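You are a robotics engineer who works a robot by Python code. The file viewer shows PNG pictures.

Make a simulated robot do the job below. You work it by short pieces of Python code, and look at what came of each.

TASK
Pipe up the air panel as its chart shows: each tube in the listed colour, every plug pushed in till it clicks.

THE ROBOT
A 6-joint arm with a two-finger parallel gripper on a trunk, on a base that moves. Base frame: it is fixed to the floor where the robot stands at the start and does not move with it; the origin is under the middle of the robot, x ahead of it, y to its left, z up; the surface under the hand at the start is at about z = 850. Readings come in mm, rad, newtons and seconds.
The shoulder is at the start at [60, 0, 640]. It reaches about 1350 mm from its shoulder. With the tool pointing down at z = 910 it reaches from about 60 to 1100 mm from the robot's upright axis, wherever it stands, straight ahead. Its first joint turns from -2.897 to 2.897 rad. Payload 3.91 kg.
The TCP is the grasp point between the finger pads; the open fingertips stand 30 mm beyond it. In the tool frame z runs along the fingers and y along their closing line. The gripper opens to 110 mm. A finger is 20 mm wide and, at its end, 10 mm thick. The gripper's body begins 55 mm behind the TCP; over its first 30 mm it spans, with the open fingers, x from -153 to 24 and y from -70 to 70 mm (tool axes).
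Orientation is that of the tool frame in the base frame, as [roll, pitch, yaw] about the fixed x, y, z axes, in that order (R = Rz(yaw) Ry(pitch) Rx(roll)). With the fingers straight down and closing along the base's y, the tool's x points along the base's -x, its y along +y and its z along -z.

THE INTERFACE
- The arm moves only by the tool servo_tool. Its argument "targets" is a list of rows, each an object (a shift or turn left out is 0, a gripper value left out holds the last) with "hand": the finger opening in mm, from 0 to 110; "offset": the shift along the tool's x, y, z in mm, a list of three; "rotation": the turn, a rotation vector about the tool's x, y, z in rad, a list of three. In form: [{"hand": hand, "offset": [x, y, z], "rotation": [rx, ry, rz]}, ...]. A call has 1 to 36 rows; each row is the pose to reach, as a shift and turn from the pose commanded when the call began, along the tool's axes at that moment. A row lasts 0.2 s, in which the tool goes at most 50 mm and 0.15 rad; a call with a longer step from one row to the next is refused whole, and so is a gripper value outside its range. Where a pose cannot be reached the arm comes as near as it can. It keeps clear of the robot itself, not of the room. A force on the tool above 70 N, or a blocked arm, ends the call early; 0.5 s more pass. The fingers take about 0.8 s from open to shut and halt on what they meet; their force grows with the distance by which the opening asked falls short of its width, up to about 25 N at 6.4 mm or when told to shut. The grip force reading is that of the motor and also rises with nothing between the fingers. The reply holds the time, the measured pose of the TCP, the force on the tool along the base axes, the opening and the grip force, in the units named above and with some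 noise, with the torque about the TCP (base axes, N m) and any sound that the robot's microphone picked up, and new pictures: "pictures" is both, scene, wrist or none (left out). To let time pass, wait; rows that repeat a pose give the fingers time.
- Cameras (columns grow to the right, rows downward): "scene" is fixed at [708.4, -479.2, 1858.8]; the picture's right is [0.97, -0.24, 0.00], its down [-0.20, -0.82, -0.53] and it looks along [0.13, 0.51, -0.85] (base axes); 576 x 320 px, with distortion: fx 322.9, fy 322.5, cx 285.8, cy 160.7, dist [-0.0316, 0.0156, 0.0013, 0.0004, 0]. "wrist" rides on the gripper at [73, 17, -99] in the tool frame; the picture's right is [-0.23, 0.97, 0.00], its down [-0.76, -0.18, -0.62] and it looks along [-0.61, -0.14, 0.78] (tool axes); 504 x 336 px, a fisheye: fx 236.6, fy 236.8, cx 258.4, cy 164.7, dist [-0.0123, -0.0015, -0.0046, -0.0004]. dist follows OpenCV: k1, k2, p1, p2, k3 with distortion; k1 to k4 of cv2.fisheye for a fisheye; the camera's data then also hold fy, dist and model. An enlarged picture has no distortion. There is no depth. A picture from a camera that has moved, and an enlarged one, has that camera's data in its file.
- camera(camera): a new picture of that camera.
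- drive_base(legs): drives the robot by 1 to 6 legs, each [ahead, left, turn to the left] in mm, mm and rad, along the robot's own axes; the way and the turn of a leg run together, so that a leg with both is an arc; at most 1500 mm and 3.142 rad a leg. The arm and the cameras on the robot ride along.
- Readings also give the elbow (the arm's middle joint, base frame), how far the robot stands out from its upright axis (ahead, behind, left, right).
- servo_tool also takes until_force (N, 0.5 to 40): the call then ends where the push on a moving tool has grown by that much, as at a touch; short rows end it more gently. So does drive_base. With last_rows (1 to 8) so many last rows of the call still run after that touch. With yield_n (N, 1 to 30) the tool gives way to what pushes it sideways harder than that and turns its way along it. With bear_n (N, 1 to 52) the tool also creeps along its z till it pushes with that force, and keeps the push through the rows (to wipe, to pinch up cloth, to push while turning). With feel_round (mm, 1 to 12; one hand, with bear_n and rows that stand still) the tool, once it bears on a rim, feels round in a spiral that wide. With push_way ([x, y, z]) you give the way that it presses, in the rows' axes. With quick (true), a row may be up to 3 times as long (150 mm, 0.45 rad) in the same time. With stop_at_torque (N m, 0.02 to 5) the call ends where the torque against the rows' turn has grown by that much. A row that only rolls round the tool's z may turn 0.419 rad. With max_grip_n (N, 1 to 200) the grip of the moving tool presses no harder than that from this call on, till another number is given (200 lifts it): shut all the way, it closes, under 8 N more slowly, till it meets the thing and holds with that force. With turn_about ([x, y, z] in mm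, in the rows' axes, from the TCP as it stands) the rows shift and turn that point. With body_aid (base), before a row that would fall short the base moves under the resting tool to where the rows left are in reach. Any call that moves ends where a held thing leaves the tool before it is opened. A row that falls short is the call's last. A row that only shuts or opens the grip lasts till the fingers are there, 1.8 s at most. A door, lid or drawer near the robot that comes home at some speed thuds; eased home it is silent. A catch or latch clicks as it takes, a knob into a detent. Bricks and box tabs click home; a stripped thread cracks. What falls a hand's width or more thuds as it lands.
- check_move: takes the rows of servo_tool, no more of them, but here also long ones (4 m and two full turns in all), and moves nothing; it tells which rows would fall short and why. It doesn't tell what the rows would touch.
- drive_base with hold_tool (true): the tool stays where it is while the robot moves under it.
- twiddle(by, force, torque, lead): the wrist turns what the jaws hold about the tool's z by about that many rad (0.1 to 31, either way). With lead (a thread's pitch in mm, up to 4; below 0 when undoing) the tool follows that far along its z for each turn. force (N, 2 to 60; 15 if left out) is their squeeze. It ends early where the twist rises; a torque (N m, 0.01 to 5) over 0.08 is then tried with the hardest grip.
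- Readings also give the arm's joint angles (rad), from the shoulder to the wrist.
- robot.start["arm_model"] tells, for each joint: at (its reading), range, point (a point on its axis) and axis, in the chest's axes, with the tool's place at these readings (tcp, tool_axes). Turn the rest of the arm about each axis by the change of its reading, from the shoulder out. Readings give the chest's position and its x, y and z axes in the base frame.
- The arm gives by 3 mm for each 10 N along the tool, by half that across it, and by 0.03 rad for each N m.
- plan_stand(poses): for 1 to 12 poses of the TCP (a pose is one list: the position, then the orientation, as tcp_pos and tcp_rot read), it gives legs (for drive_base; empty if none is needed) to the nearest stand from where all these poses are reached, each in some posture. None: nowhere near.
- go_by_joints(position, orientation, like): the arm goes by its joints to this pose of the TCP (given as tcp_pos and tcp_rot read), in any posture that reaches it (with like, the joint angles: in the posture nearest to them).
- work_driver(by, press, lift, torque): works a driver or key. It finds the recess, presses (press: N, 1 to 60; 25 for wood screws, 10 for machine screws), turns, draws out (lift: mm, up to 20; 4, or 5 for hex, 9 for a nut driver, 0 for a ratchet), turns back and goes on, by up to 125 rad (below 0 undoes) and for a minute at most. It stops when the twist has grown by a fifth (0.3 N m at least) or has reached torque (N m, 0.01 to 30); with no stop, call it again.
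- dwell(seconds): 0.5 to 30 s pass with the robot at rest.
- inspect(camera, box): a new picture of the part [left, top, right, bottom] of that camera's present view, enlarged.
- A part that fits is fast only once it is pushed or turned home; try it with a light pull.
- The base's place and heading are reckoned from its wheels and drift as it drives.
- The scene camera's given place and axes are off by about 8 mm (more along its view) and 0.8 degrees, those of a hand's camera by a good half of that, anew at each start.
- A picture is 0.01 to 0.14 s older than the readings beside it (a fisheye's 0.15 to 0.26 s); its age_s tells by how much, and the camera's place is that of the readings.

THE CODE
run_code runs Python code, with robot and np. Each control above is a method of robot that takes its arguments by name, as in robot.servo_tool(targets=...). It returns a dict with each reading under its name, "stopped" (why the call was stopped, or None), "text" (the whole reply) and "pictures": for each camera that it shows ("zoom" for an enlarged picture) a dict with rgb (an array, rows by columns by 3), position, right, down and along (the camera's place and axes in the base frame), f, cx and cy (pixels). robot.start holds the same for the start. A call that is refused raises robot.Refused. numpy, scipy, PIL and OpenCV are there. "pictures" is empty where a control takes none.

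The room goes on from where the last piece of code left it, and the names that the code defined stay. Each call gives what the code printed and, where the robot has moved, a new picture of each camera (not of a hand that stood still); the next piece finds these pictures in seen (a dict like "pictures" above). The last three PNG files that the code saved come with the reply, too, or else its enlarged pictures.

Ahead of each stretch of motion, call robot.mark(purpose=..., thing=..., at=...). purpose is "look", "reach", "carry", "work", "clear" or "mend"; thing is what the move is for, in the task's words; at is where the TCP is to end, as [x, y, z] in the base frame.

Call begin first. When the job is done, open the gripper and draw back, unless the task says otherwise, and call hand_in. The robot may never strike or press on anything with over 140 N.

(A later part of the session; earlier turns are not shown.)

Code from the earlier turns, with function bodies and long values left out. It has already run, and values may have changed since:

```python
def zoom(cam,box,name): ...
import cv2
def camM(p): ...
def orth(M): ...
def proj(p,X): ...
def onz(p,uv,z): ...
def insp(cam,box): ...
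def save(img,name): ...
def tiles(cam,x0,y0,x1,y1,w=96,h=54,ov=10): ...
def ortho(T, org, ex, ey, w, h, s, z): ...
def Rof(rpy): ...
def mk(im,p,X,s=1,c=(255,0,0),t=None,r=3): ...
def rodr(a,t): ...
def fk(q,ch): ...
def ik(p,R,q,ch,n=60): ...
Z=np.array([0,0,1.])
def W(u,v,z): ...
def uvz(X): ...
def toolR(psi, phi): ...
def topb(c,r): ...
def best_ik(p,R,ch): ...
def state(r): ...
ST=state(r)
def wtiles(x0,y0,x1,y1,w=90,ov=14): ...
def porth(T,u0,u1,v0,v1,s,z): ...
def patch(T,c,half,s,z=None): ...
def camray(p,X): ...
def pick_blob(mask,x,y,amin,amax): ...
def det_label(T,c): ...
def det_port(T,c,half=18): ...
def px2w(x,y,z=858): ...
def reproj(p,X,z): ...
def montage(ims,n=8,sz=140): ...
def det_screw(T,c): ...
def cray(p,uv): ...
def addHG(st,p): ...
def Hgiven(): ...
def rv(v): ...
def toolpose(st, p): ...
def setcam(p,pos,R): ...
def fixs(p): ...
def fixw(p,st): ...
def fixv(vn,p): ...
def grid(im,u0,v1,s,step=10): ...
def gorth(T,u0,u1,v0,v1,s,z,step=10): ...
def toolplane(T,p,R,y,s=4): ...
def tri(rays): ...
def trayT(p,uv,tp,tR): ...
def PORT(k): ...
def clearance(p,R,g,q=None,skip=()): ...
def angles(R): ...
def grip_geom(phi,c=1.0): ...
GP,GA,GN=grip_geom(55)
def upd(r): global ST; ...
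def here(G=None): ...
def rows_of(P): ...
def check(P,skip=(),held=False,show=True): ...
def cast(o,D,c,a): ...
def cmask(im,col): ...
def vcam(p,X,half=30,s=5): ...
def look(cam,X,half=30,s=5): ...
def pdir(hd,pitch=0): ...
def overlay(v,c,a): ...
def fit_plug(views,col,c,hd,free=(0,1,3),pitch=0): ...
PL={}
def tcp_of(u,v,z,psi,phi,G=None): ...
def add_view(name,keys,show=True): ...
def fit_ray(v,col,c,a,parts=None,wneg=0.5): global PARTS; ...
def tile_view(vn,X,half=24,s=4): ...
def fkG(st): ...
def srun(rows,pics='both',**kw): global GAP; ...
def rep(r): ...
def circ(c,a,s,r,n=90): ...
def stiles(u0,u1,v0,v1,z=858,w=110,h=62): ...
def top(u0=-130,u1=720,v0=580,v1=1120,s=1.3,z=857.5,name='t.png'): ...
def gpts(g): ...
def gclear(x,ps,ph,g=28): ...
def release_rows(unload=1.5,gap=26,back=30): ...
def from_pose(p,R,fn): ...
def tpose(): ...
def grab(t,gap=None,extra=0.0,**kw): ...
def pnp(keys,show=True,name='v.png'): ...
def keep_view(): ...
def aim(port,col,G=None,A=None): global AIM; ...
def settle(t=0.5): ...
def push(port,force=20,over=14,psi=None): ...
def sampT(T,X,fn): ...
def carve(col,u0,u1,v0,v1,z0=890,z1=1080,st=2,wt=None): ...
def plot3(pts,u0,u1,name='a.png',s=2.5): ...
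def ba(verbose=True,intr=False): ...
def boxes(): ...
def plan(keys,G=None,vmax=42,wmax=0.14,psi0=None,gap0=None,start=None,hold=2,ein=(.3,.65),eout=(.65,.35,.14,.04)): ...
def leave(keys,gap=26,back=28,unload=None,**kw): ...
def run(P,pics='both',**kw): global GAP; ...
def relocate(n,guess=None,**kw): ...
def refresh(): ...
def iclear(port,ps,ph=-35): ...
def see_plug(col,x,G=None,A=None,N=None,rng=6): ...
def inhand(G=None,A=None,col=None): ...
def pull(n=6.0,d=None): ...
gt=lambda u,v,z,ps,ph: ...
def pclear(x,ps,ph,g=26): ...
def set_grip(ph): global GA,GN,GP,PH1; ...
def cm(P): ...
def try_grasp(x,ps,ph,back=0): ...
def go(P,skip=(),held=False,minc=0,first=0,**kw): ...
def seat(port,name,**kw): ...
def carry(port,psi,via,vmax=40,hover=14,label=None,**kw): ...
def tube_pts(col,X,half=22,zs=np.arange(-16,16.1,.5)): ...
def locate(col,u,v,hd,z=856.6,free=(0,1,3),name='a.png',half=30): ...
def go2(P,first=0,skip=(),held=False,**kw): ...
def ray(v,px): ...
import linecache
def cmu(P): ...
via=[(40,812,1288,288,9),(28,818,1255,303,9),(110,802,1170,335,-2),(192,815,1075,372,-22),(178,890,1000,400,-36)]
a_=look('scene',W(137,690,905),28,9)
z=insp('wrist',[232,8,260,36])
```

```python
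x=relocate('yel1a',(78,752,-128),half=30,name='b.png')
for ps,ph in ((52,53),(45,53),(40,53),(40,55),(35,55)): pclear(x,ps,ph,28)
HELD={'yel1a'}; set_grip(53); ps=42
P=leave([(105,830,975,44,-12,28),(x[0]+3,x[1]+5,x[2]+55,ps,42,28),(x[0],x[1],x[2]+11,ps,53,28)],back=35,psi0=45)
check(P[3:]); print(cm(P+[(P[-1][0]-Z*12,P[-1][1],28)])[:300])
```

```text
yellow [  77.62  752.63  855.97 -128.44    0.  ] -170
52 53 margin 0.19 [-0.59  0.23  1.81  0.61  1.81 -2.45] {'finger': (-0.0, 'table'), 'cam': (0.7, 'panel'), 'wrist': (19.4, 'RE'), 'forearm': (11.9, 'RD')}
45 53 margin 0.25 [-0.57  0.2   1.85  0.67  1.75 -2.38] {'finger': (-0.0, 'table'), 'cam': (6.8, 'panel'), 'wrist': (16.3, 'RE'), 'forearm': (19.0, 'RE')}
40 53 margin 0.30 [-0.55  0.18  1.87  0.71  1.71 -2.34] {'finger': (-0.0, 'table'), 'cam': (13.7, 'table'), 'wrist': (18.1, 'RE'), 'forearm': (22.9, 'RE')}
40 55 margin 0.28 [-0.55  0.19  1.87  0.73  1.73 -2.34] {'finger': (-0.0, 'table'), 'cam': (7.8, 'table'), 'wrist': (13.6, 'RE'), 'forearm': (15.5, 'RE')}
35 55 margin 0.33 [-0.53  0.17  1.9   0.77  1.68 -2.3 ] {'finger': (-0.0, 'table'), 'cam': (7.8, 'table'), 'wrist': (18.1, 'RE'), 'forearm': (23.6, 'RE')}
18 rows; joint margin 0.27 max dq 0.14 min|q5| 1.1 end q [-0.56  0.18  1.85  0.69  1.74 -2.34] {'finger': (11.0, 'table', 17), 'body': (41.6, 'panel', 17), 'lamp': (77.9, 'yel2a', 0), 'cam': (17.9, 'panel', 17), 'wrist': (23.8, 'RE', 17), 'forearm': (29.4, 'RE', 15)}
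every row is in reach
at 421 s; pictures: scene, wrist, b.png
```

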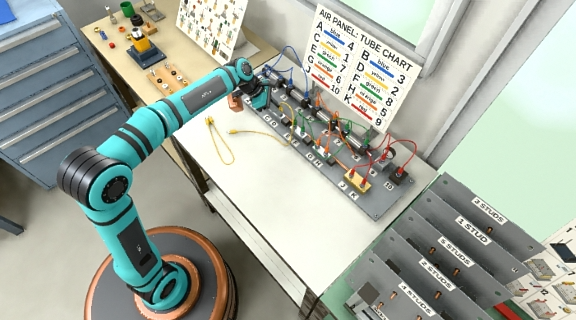

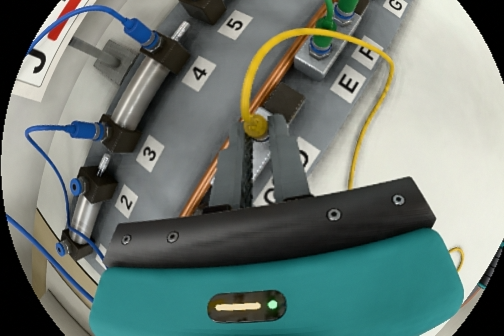

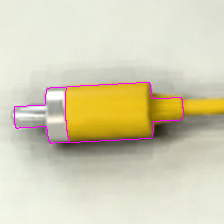

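```python
set_grip(51); ps=38
for p_ in (85,90,95): iclear('2',p_,-39)
robot.mark(purpose='reach',thing='free plug of the yellow tube from D',at=tcp_of(x[0],x[1],x[2],ps,51))
P=leave([(102,828,975,42,-12,28),(x[0]+3,x[1]+5,x[2]+55,ps,40,28),(x[0],x[1],x[2]+11,ps,51,28)],back=35,psi0=45)
r=go(P,first=3)
t_,im=see_plug('yellow',x); save(im,'a.png')
```

```text
2 85 -39 margin 0.53 [-0.84  0.25  1.59 -0.42  0.71 -2.47] {}
2 90 -39 margin 0.39 [-0.82  0.24  1.6  -0.34  0.67 -2.61] {}
2 95 -39 margin 0.23 [-0.8   0.23  1.61 -0.24  0.64 -2.77] {}
17 rows; joint margin 0.32 max dq 0.15 min|q5| 1.11 end q [-0.55  0.16  1.87  0.7   1.68 -2.3 ] {'finger': (11.0, 'table', 16), 'body': (44.7, 'panel', 16), 'lamp': (78.3, 'yel2a', 0), 'cam': (29.0, 'panel', 14), 'wrist': (36.4, 'RE', 14), 'forearm': (40.8, 'RE', 14)}
t 425.5 G [ 78.92 752.52 868.54] psi 38.2 phi 50.9 roll -0.4 gap 27.8 0.1 F [-0.01 -0.22  0.7 ] T [-0.01  0.   -0.01] stop None ['mean force: [0.14, -0.43, -0.57]']
plug seen at [ 77.66 751.96 857.1 ] from grip: down 11.4 y -0.3 ahead 1.4
at 426 s; pictures: scene, wrist, a.png
```

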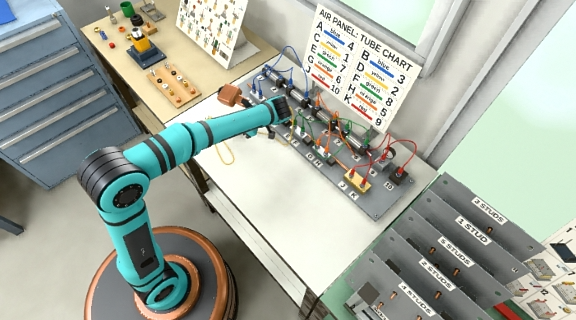

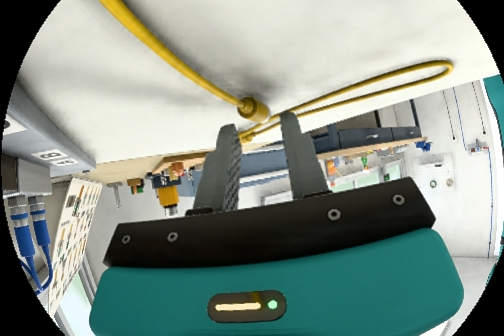

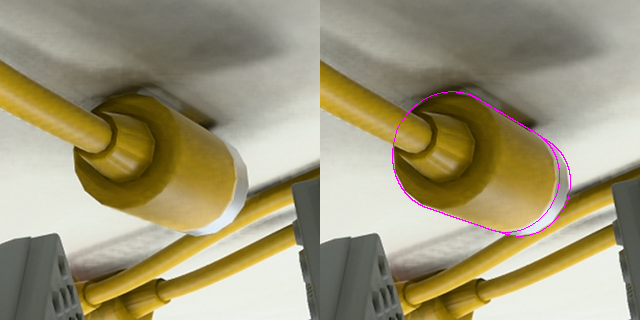

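```python
r=grab(t_+GA*1.0,extra=0.5,pics='wrist')
C,A2,im=inhand(); save(im,'a.png')
im=top(-130,330,860,1200,2.2,z=930)
```

```text
t 426.8 G [ 76.78 750.43 856.71] psi 38.4 phi 50.9 roll -0.3 gap 12.5 24.9 F [-0.5 -0.3  0.9] T [-0.03 -0.02  0.01] stop None []
in hand: dn 0.10 dy 0.20 r 6.8 pitch -2.0
at 427 s; pictures: scene, wrist, a.png, t.png
```

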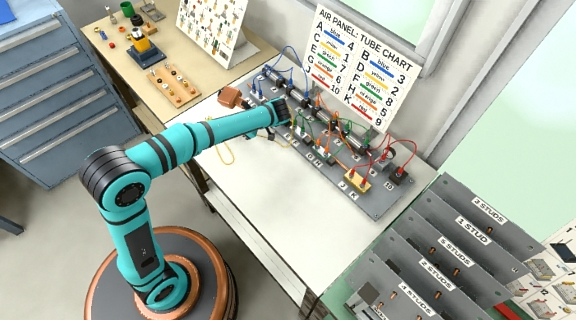

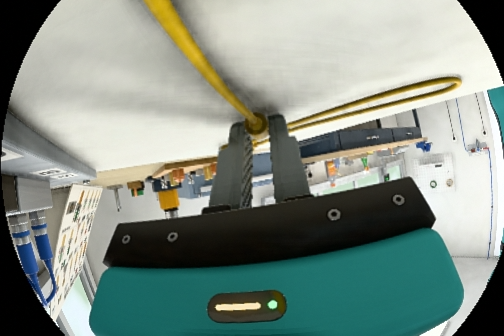

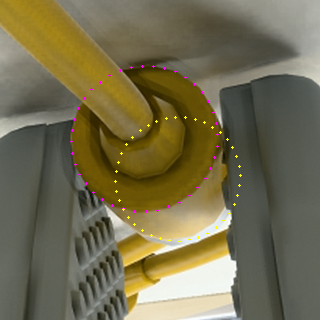

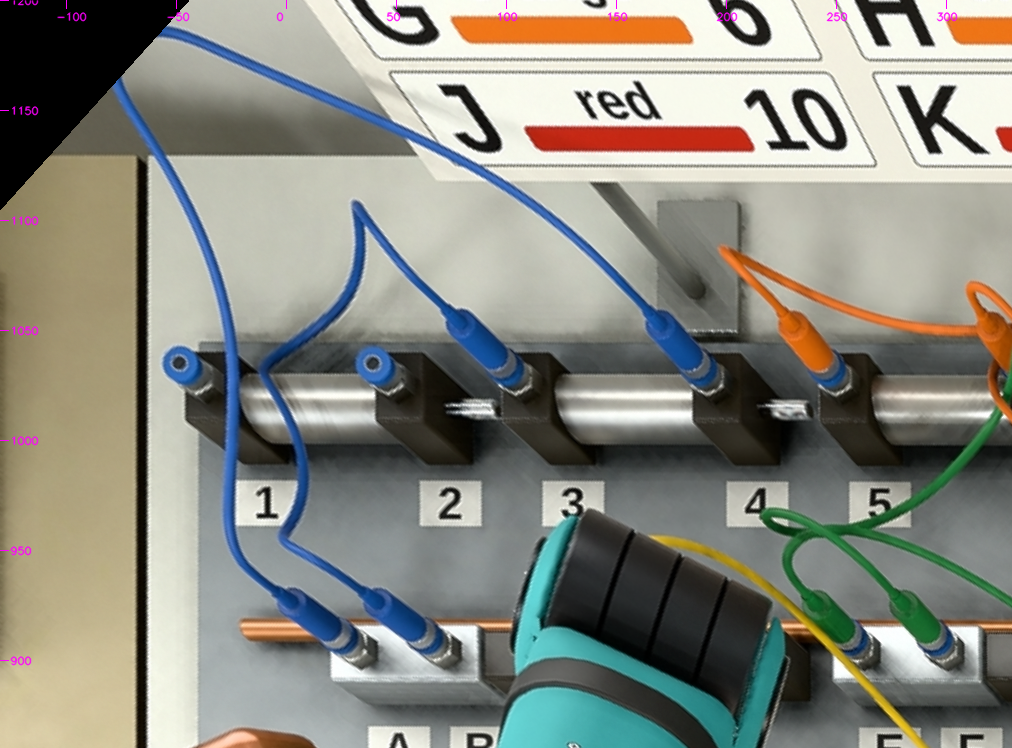

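```python
r=carry('2',90,[(78,752,905,40,43),(78,800,1010,55,10),(62,910,1075,78,-25),(34,1028,1035,88,-38)],vmax=36,psi0=38,hover=18)
```

```text
24 rows; joint margin 0.33 max dq 0.11 min|q5| 0.72 end q [-0.82  0.23  1.56 -0.32  0.72 -2.64] {'finger': (10.5, 'table', 0), 'body': (47.4, 'panel', 0), 'lamp': (37.3, 'PB', 21), 'cam': (32.3, 'panel', 0), 'wrist': (42.0, 'RE', 0), 'forearm': (46.9, 'RE', 0)}
t 431.7 G [  25.37 1048.52  950.58] psi 89.9 phi -39.4 roll -0.0 gap 12.5 24.3 F [-0.48  0.37 -0.5 ] T [-0.03  0.01  0.01] stop None ['mean force: [-0.2, -0.14, -0.62]']
in hand: dn 0.30 dy 0.20 r 6.8 pitch -2.5
pnp [('L1', 0.2), ('L3', 0.2), ('L4', 0.3), ('L5', 0.1), ('P1', 0.5)] [ 0.79 -0.18  0.46] [-0.55  0.02 -0.68]
port - pin [ -2.26  -0.05 -19.06] axis [-0.   -0.01 -1.  ]
at 432 s; pictures: scene, wrist, a.png
```

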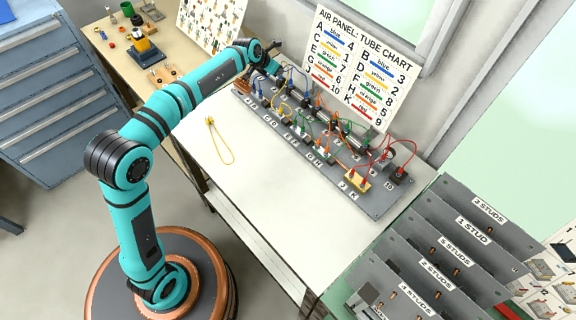

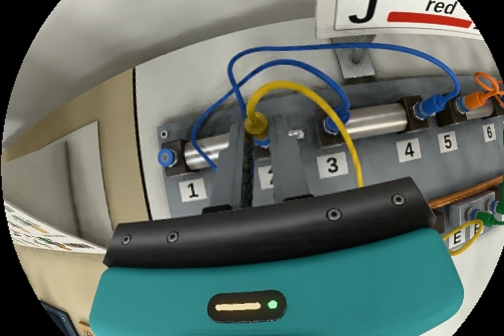

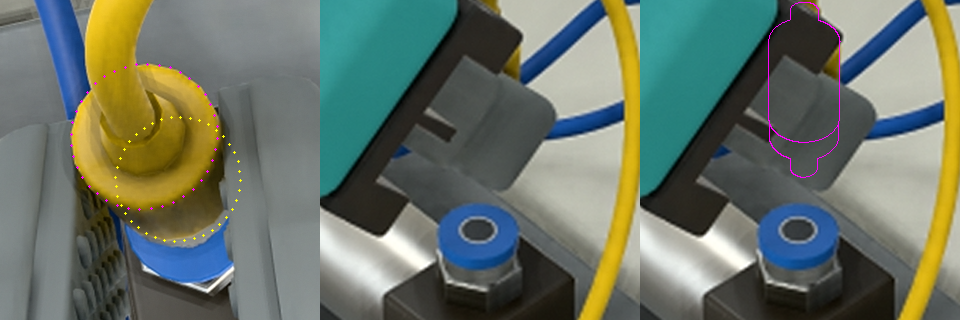

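```python
tp,tR=tpose(); Cc=tp+tR@GP
v=look('wrist',Cc-Z*12,34,13); save(v['rgb'],'a.png'); VW=v
v2=look('scene',Cc-Z*12,70,6); save(v2['rgb'],'b.png'); VS=v2
```

```text
at 432 s; pictures: a.png, b.png
```

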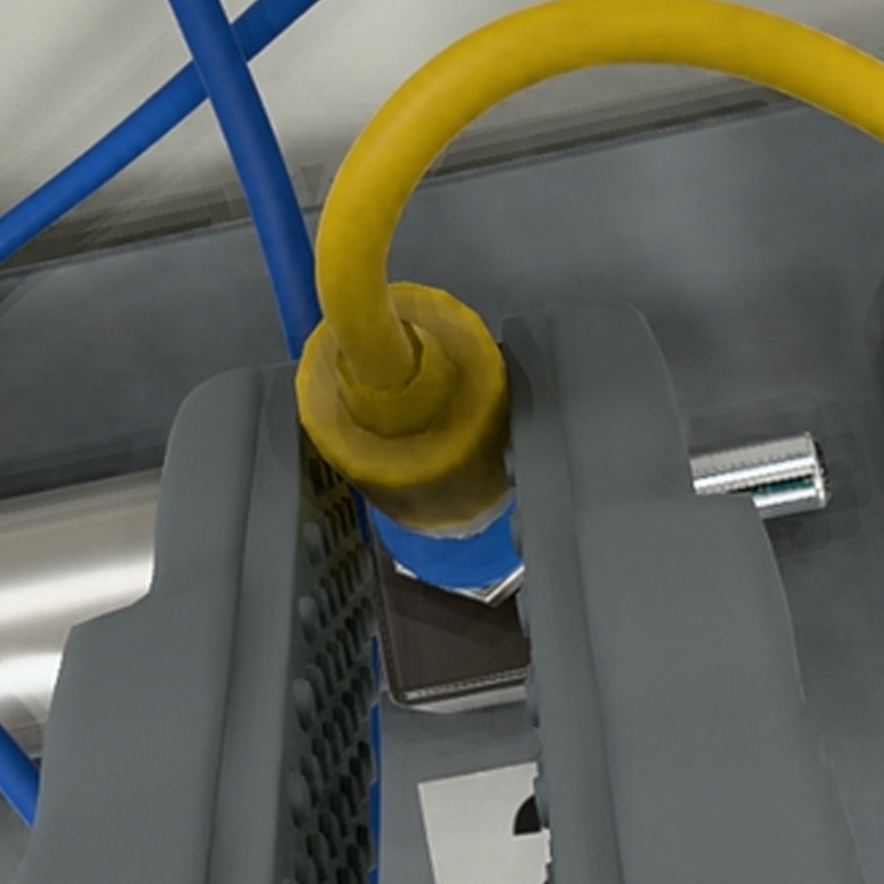

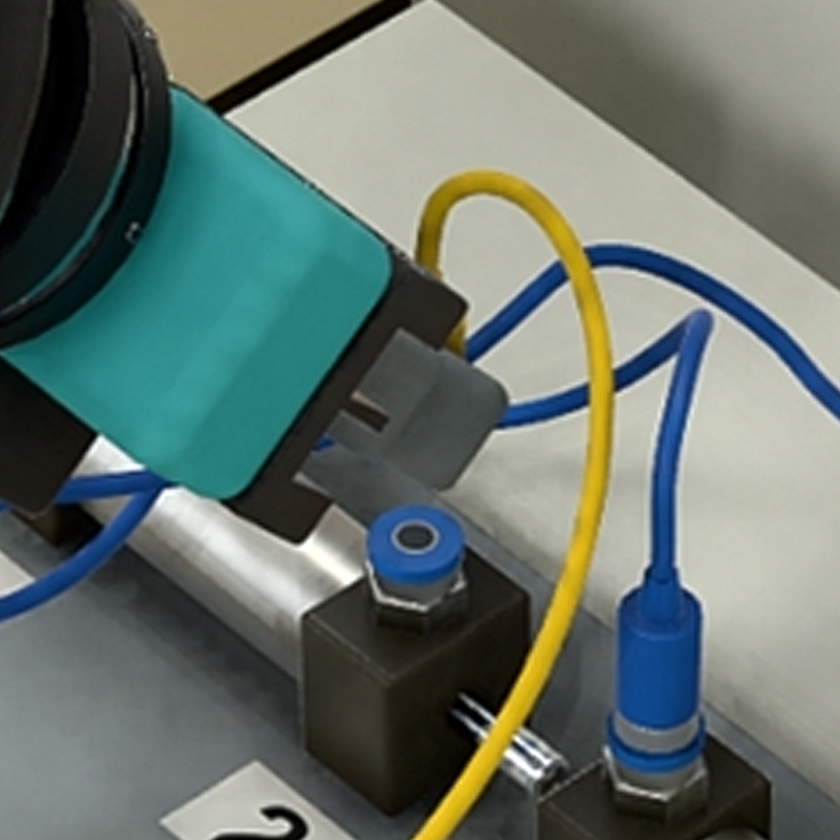

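```python
def tri_line(v1,px,v2,poly):
    d=ray(v1,px); o=np.asarray(v1['position']); best=None
    poly=np.array(poly,float); PP=np.vstack([np.linspace(a,b,60) for a,b in zip(poly,poly[1:])])
    ts=np.arange(60,260,0.25); X=o+ts[:,None]*d; uv=proj(v2,X)
    D=np.linalg.norm(uv[:,None]-PP[None],axis=2).min(1); i=D.argmin(); return uvz(X[i]),D[i],ts[i]
poly=[(400,420),(468,358),(510,308),(560,268),(600,255)]
for px in ((307,345),(290,280),(265,190),(230,90),(195,5)):
    X,e,t=tri_line(VW,px,VS,poly); print(px,X,round(e,1),t)
print('plug centre',uvz(Cc),'port',uvz(PORT('2')))
print(uvz(tp+gpts(12.5)['finger']@tR.T)[np.argsort(uvz(tp+gpts(12.5)['finger']@tR.T)[:,2])[:6]])
# depth from apparent width (tube 4 mm?)
print(VW['f'])
```

```text
(307, 345) [  15.17 1060.03  930.41] 0.6 173.75
(290, 280) [  14.94 1065.35  931.76] 0.3 173.75
(265, 190) [  14.62 1072.46  934.39] 0.3 173.25
(230, 90) [  13.65 1080.46  936.99] 0.4 173.5
(195, 5) [  11.87 1088.55  936.11] 0.2 177.5
plug centre [  25.37 1048.52  950.58] port [  24.13 1048.15  910.48]
[[  41.59 1039.03  938.84]
 [  31.59 1039.05  938.85]
 [  19.1  1039.08  938.86]
 [   9.1  1039.09  938.86]
 [  41.63 1054.48  951.54]
 [  31.64 1054.5   951.54]]
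2110.2643170406936
at 432 s; pictures: none, as the robot has not moved
```

```python
print(seat('2','yel1a'))
v2=look('scene',PORT('2')+Z*12,50,6); v=look('wrist',PORT('2')+Z*12,30,10); save(np.hstack([v2['rgb'],v['rgb']]),'b.png')
im=top(-90,230,620,790,3.4)
```

```text
t 434.3 G [  23.78 1048.29  924.15] psi 89.7 phi -40.0 roll 0.2 gap 12.5 25.1 F [ 4.97  0.19 12.  ] T [ 0.28 -0.15 -0.1 ] stop None ['heard: snap']
pin depth by model 7.4 SNAP
t 435.1 G [  23.93 1047.7   924.31] psi 89.6 phi -39.2 roll 0.4 gap 12.5 24.4 F [ 6.12 -4.04 -0.4 ] T [-0.13 -0.22 -0.12] stop None ['mean force: [-0.94, -7.25, 1.57]']
t 435.8 G [  23.63 1049.03  924.14] psi 89.6 phi -38.9 roll 0.5 gap 12.5 25.1 F [ 6.67 -5.35 -4.7 ] T [-0.28 -0.23 -0.08] stop None ['mean force: [-1.65, -8.66, -4.78]']
pull -4.8 N, rose -0.0 mm
True
at 436 s; pictures: scene, wrist, b.png, t.png
```

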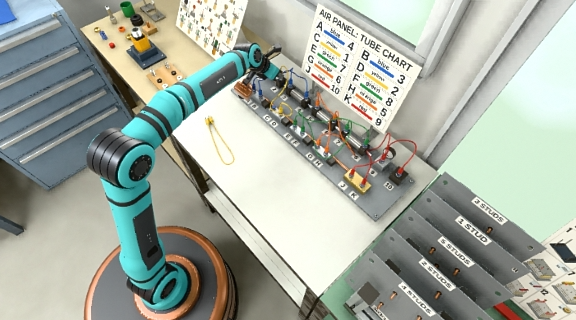

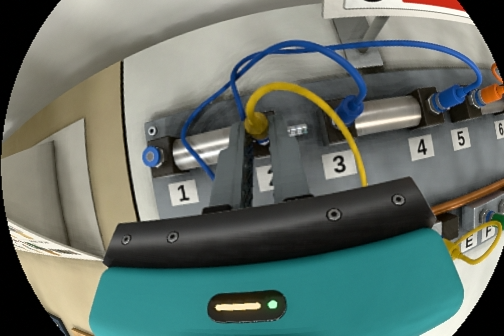

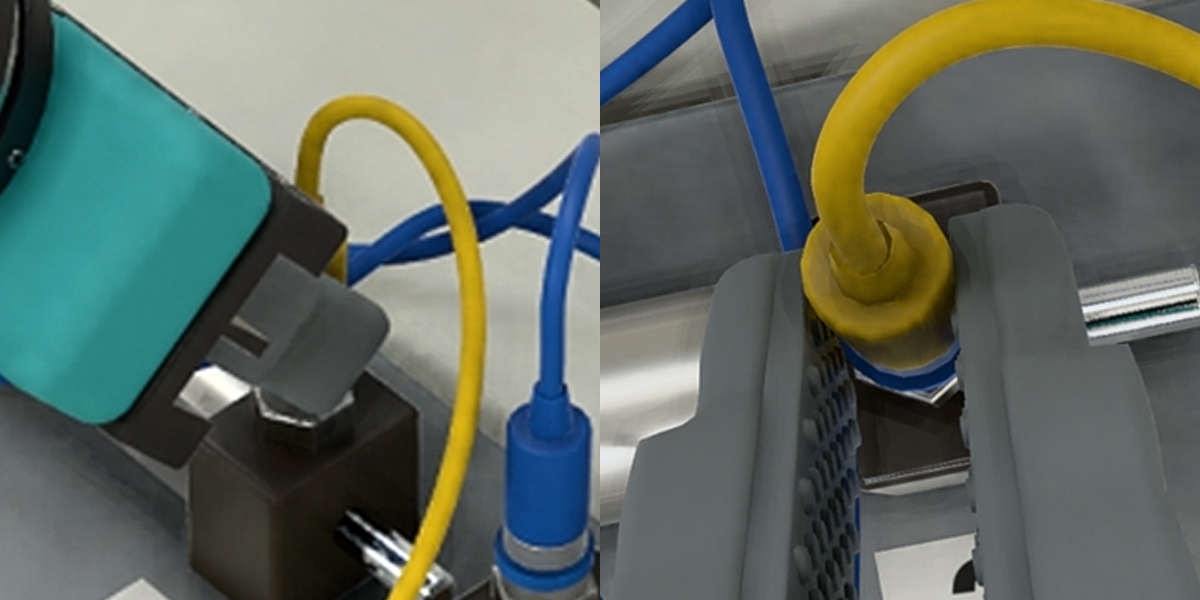

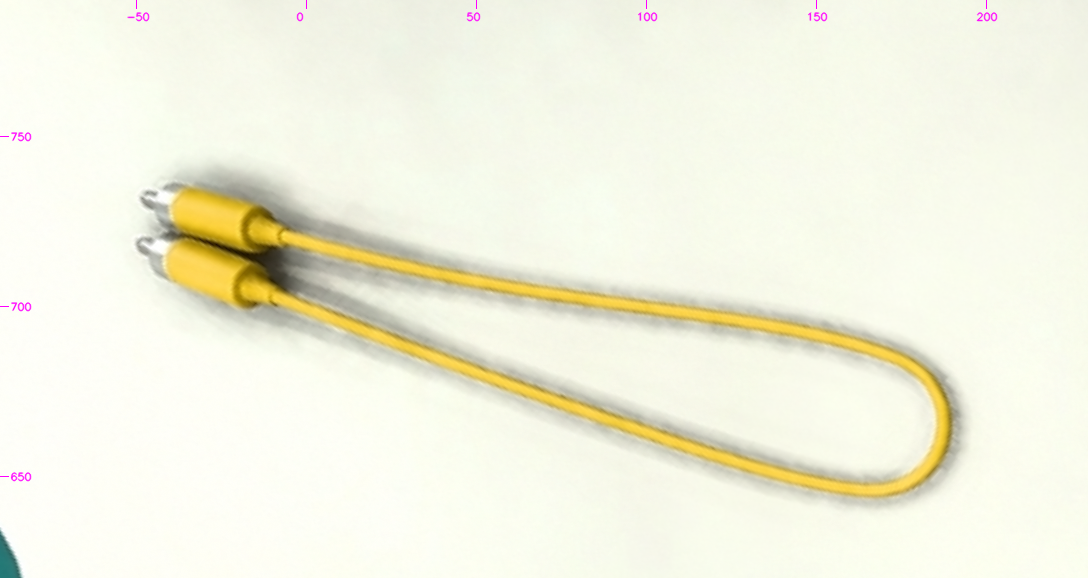

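```python
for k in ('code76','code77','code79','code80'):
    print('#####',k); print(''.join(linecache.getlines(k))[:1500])
x2a=relocate('yel2a',(-26,726,164),half=30,name='b.png'); x2b=relocate('yel2b',(-28,711,158),half=30,name='c.png')
print(x2a,x2b)
```

```text
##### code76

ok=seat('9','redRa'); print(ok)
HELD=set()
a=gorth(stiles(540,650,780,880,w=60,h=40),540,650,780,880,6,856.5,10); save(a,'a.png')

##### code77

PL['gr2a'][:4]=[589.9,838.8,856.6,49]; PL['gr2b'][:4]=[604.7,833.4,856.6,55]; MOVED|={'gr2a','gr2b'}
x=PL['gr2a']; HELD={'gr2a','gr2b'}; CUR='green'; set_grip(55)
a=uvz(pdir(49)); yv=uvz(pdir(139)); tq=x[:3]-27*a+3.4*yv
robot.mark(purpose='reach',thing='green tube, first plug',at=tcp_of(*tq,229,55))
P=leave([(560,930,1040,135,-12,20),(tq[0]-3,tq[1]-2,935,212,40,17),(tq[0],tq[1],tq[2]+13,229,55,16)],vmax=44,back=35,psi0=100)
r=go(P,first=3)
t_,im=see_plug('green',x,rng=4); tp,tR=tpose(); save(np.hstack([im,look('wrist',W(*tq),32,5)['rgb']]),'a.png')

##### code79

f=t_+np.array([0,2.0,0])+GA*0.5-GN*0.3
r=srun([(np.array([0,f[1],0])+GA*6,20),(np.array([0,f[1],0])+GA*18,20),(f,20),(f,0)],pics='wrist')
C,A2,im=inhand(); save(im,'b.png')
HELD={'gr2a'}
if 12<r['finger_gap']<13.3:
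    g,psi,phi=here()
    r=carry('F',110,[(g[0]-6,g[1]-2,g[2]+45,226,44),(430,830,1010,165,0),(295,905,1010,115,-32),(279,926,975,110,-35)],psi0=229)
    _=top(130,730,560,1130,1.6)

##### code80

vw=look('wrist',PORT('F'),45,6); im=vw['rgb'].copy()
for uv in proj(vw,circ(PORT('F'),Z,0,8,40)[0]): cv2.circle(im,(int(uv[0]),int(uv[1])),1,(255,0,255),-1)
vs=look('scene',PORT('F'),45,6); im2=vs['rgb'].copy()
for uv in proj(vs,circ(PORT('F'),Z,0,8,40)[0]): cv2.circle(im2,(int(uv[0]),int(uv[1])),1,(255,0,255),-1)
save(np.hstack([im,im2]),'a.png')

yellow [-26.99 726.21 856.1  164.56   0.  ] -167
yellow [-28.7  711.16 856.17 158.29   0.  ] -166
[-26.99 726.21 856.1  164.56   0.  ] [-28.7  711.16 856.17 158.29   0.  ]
at 436 s; pictures: b.png, c.png
```

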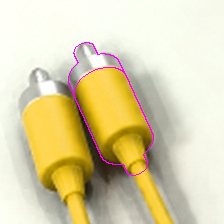

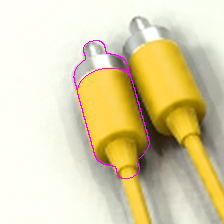

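```python
x=PL['yel2a']; HELD={'yel2a','yel2b'}; set_grip(53)
hd=x[3]; ps=hd-180; av=uvz(pdir(hd)); sv=uvz(pdir(ps+90)); tq=x[:3]-28*av+3.4*sv; print(tq,ps,toolR(ps,53)[:,1]@pdir(ps+90))
robot.mark(purpose='reach',thing='second yellow tube, first plug',at=tcp_of(*tq,ps,53))
P=leave([(30,965,1050,86,-34,24),(18,830,1040,40,-4,20),(tq[0]+2,tq[1]+3,925,ps+8,41,17),(tq[0],tq[1],tq[2]+13,ps,53,16)],vmax=42,back=35,psi0=90)
r=go(P,first=3)
t_,im=see_plug('yellow',x,rng=4); tp,tR=tpose(); v=look('wrist',W(*tq),32,5); o=v['rgb'].copy()
F=tp+tR@(GN*13)+np.array([(10,s*y_,30) for s in(-1,1) for y_ in np.arange(8,18.1,1)])@tR.T
for uv in proj(v,F): cv2.circle(o,(int(uv[0]),int(uv[1])),1,(255,0,255),-1)
save(np.hstack([im,o]),'a.png')
```

```text
[  0.9  722.03 856.1 ] -15.44350452582296 -0.99993149
26 rows; joint margin 0.36 max dq 0.15 min|q5| 0.72 end q [-0.67 -0.14  2.2   1.1   0.94 -1.76] {'finger': (13.1, 'table', 25), 'body': (53.1, 'table', 25), 'lamp': (59.3, 'PA', 0), 'cam': (26.8, 'table', 25), 'wrist': (79.6, 'table', 25), 'forearm': (100.6, 'table', 25)}
t 442.0 G [  0.37 721.16 869.66] psi -15.1 phi 53.5 roll -0.2 gap 16.7 0.0 F [0.6 0.7 0.4] T [ 0.   -0.01 -0.01] stop None ['mean force: [-0.02, 0.11, -0.16]']
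plug seen at [-27.63 724.35 856.14] from grip: down 13.7 y 4.3 ahead 27.7
at 442 s; pictures: scene, wrist, a.png
```

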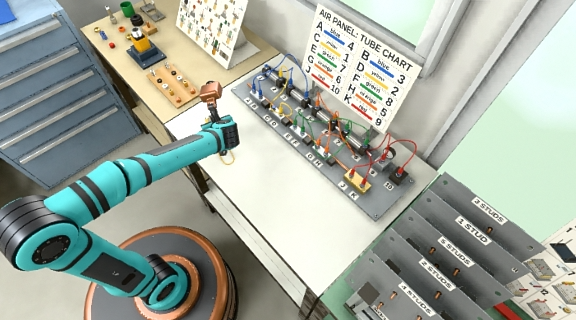

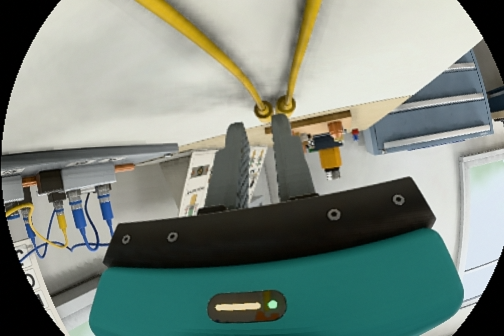

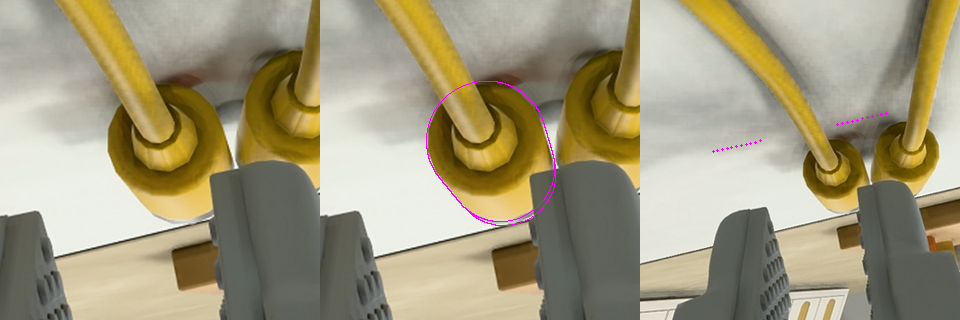

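```python
robot.mark(purpose='work',thing='slide the yellow plug clear of its twin',at=tcp_of(tq[0]+13,tq[1]+14,tq[2],ps,53))
d0=GN*13.5+np.array([0,0.2,0]); d1=GN*13.5+np.array([0,3.0,0]); d2=d1+np.array([0,-19,0])-GA*9
r=srun([(d0*.6,16),(d0,16),(d1,11),(d1,3),(d1*.7+d2*.3,3),(d1*.25+d2*.75,3),(d2,3),(d2,23),(d2,23)])
g=here()[0]; x=np.r_[g+28*av,hd,0]; x[2]=856.5
t_,im=see_plug('yellow',x,rng=7); save(np.hstack([im,look('wrist',W(*x[:3]),32,5)['rgb']]),'a.png')
```

```text
t 444.8 G [ 13.74 735.89 856.74] psi -15.2 phi 53.7 roll -0.0 gap 22.7 0.2 F [ 0.62 -0.33  0.3 ] T [0.03 0.02 0.  ] stop None ['mean force: [0.52, 0.16, -0.46]']
plug seen at [-13.2  743.51 856.78] from grip: down 0.3 y -0.3 ahead 28.0
at 445 s; pictures: scene, wrist, a.png
```

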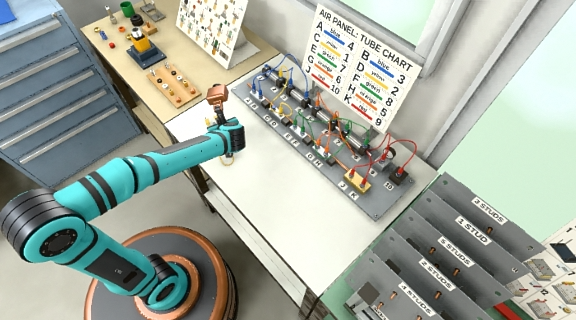

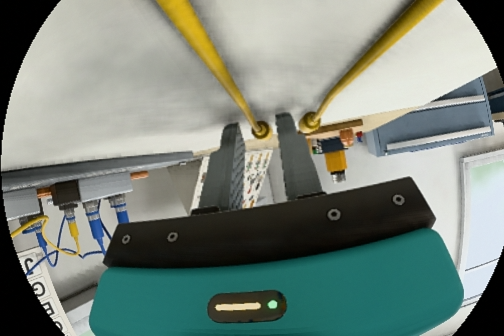

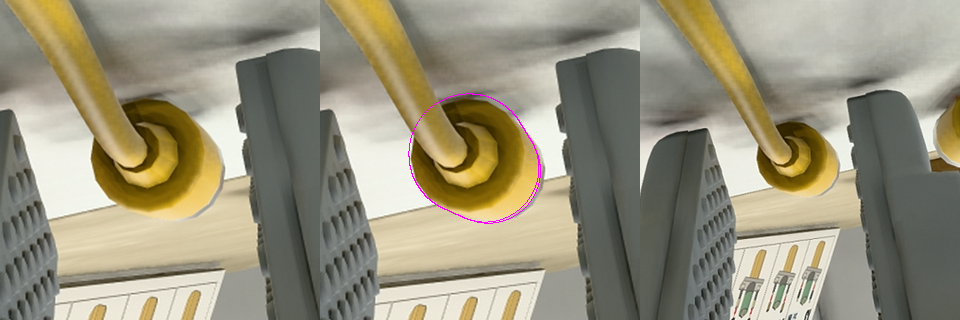

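```python
v=look('scene',W(-13,740,857),45,7); tp,tR=tpose(); X=tp+tR@(GP+t_)
save(np.hstack([v['rgb'],overlay(v,X,pdir(hd))]),'a.png')
```

```text
at 445 s; pictures: a.png
```

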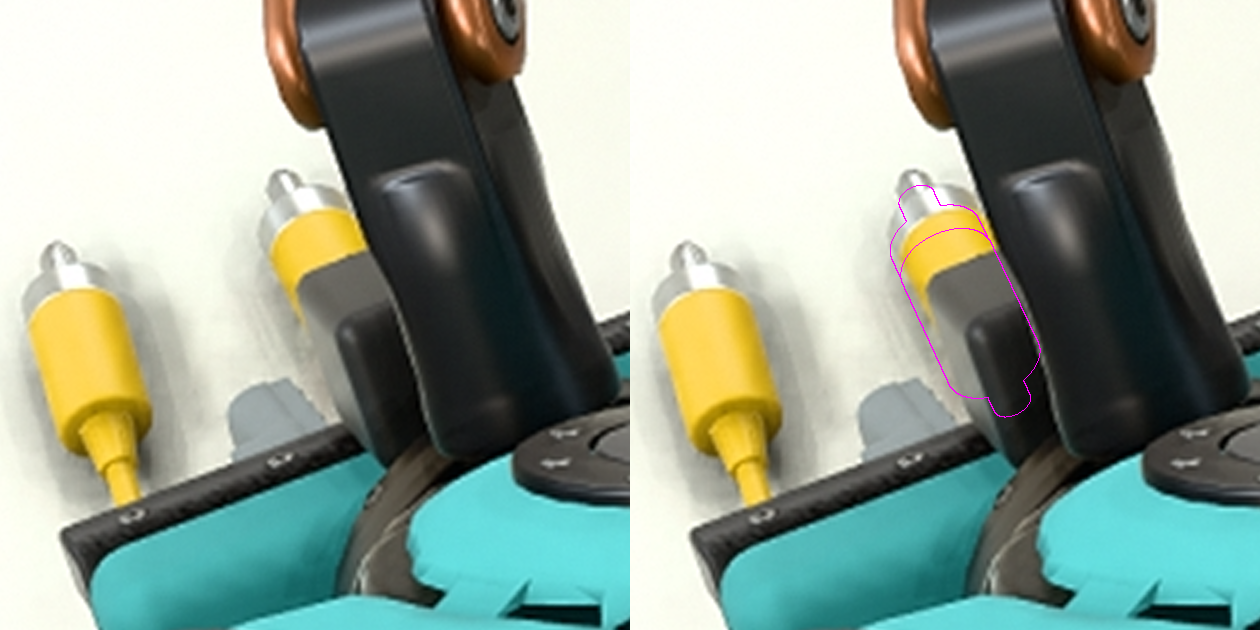

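```python
robot.mark(purpose='reach',thing='second yellow tube, first plug',at=tcp_of(-16,744,856.5,ps,53))
f_=GA*31.5+np.array([0,0.3,0])+GN*0.3
r=srun([(f_*.25,22.7),(f_*.7,22.7),(f_,22.7),(f_,0)],pics='wrist')
C,A2,im=inhand(); v=look('scene',W(-16,744,857),32,5); tp,tR=tpose()
save(np.hstack([im,v['rgb'],overlay(v,tp+tR@C,tR@A2)]),'a.png')
HELD={'yel2a'}
for p_ in (30,40,50,60): iclear('C',p_,-37)
im=top(-130,330,620,1120,1.6)
```

```text
t 446.3 G [-17.79 742.57 858.12] psi -15.1 phi 53.5 roll 0.1 gap 12.9 25.0 F [0.47 0.88 0.5 ] T [-0.01 -0.03 -0.02] stop None []
in hand: dn -0.10 dy 0.20 r 6.7 pitch 1.5
C 30 -37 margin 0.75 [-0.88  0.2   1.67 -0.68  1.25 -1.49] {'body': (23.4, 'RB')}
C 40 -37 margin 0.84 [-0.87  0.16  1.72 -0.68  1.14 -1.63] {'body': (24.5, 'RB')}
C 50 -37 margin 0.80 [-0.86  0.12  1.77 -0.67  1.02 -1.78] {'body': (28.9, 'RB')}
C 60 -37 margin 0.76 [-0.83  0.09  1.81 -0.63  0.9  -1.96] {}
at 446 s; pictures: scene, wrist, a.png, t.png
```

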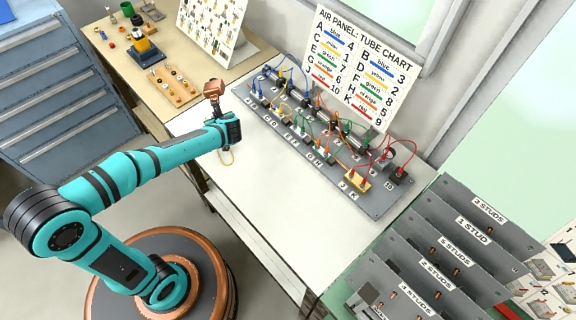

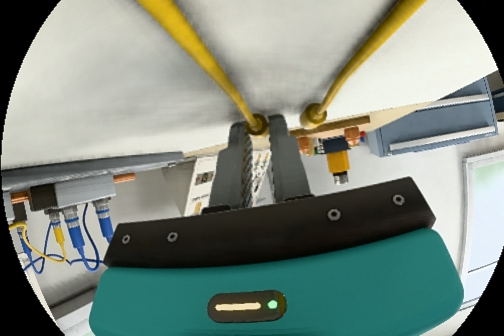

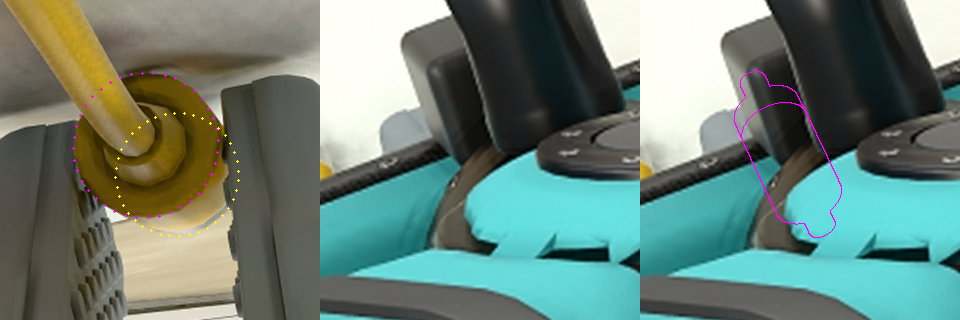

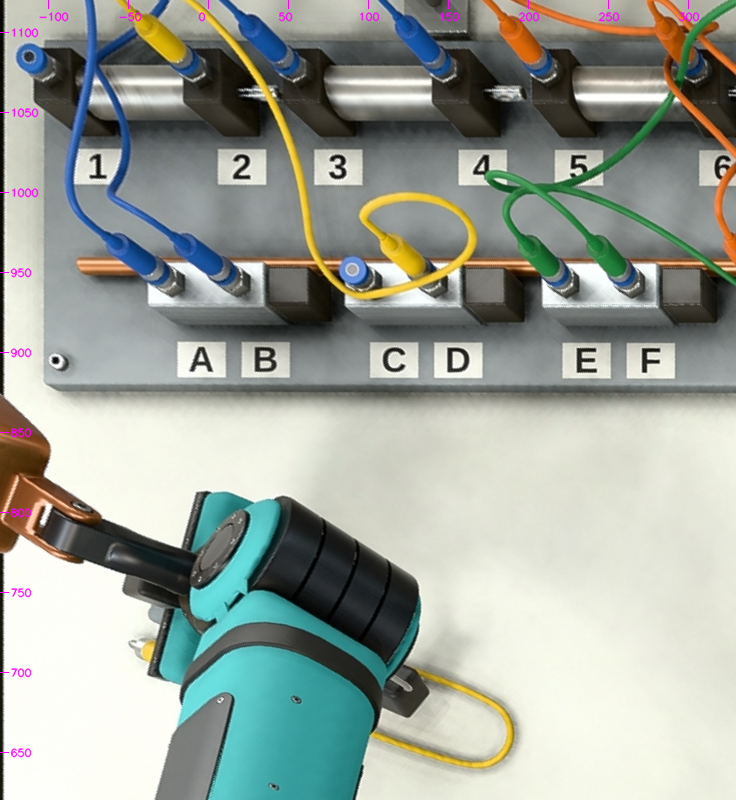

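```python
VW=look('wrist',PORT('C')+Z*20,90,4); VS=look('scene',PORT('C')+Z*20,90,4)
save(np.hstack([VW['rgb'],VS['rgb']]),'a.png')
```

```text
at 446 s; pictures: a.png
```

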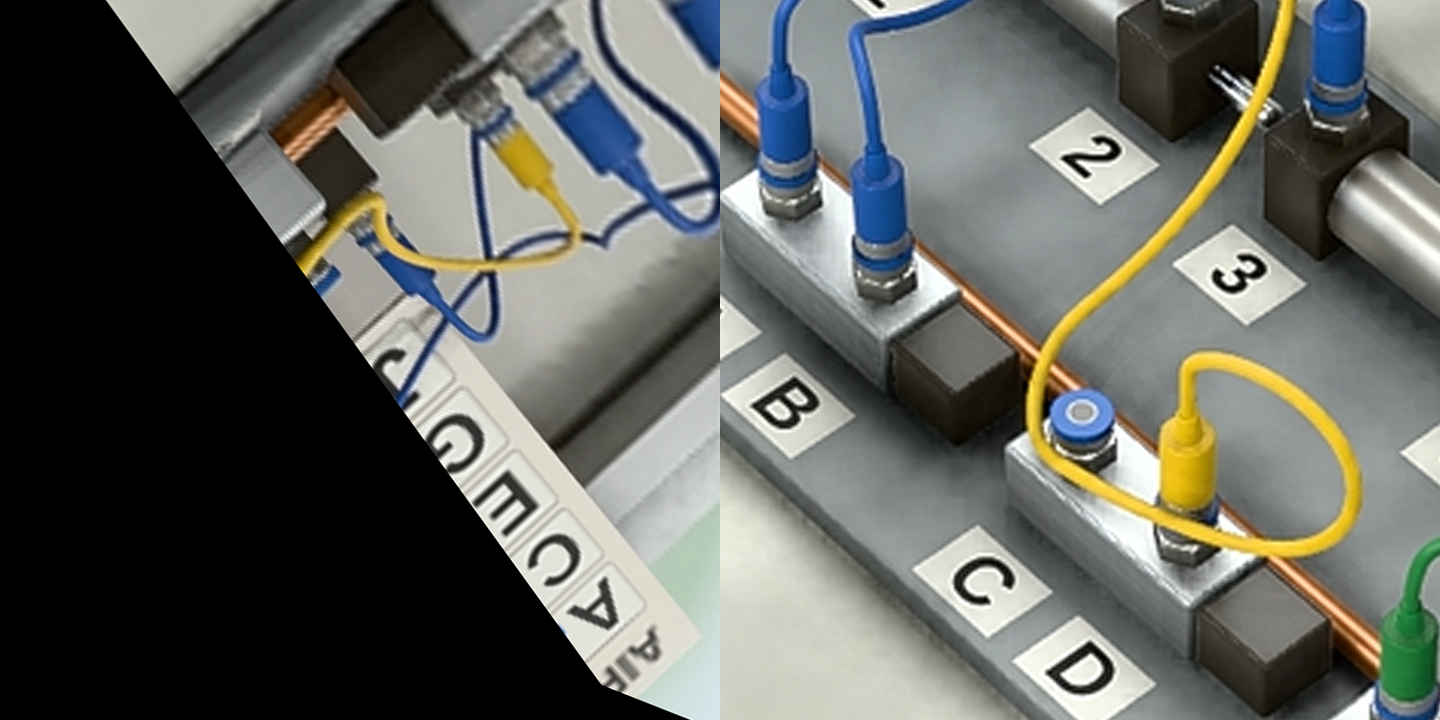

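```python
r=carry('C',52,[(-12,746,905,-13,45),(50,790,985,5,10),(108,885,1000,38,-28)],vmax=32,psi0=-15)
im=top(-130,330,600,980,2.0)
```

```text
22 rows; joint margin 0.41 max dq 0.19 min|q5| 0.92 end q [-0.85  0.1   1.75 -0.65  1.02 -1.85] {'finger': (1.9, 'yel2b', 0), 'body': (50.3, 'RB', 19), 'lamp': (74.8, 'table', 21), 'cam': (26.6, 'table', 0), 'wrist': (79.0, 'table', 0), 'forearm': (100.5, 'table', 0)}
t 450.8 G [119.14 928.54 936.63] psi 52.0 phi -37.1 roll -0.1 gap 12.9 24.8 F [-0.47  0.82  0.7 ] T [ 0.   -0.04  0.  ] stop None ['mean force: [0.05, 0.52, -0.49]']
in hand: dn 0.00 dy 0.20 r 6.7 pitch -0.5
pnp [('L1', 1.2), ('L2', 0.2), ('L4', 0.2), ('LD', 0.6), ('LF', 0.2), ('P1', 0.2)] [ 0.22 -0.05 -1.02] [-0.45  0.03 -1.53]
port - pin [ -0.89  -0.36 -13.66] axis [ 0.  0. -1.]
at 451 s; pictures: scene, wrist, a.png, t.png
```

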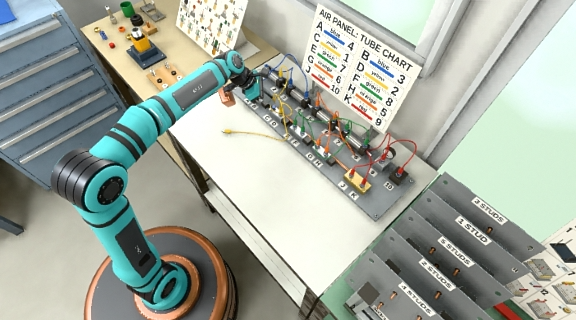

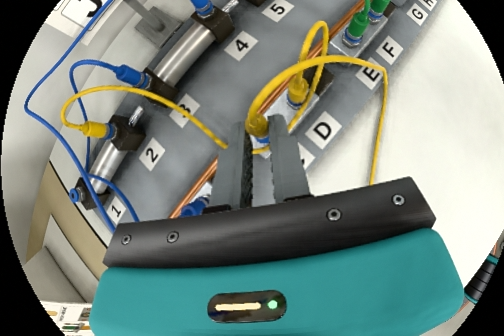

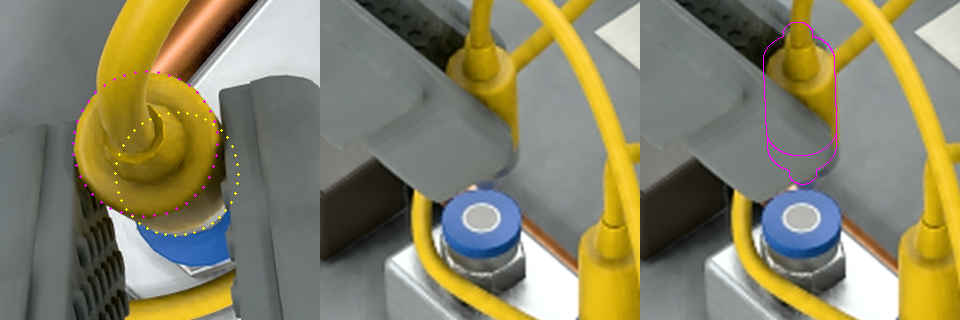

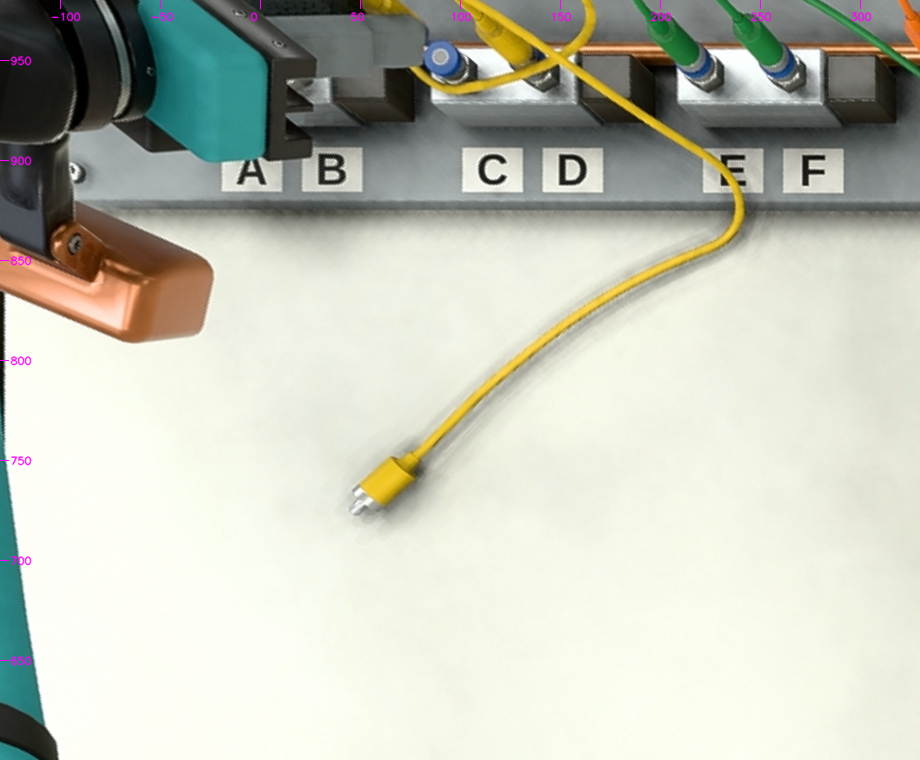

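```python
print(seat('C','yel2a'))
im=top(-130,330,620,980,2.0)
```

```text
t 453.8 G [118.14 926.85 916.29] psi 52.0 phi -37.6 roll -0.2 gap 12.9 25.1 F [ 0.08 -0.49  3.  ] T [ 0.01 -0.07 -0.03] stop stopped in row 11: the force on the tool changed by as much as was asked; the commanded pose now lies on the row's line, as far along as the tool got ['heard: snap', "stopped in row 11: the force on the tool changed by as much as was asked; the commanded pose now lies on the row's line, as far along as the tool got"]
pin depth by model 6.7 SNAP
t 454.4 G [119.02 927.87 916.66] psi 52.0 phi -36.6 roll -0.3 gap 12.9 24.6 F [-3.06 -0.64 -6.8 ] T [-0.08  0.21  0.03] stop None ['mean force: [-1.63, 2.01, -6.01]']
pull -6.0 N, rose 0.4 mm
True
at 454 s; pictures: scene, wrist, t.png
```

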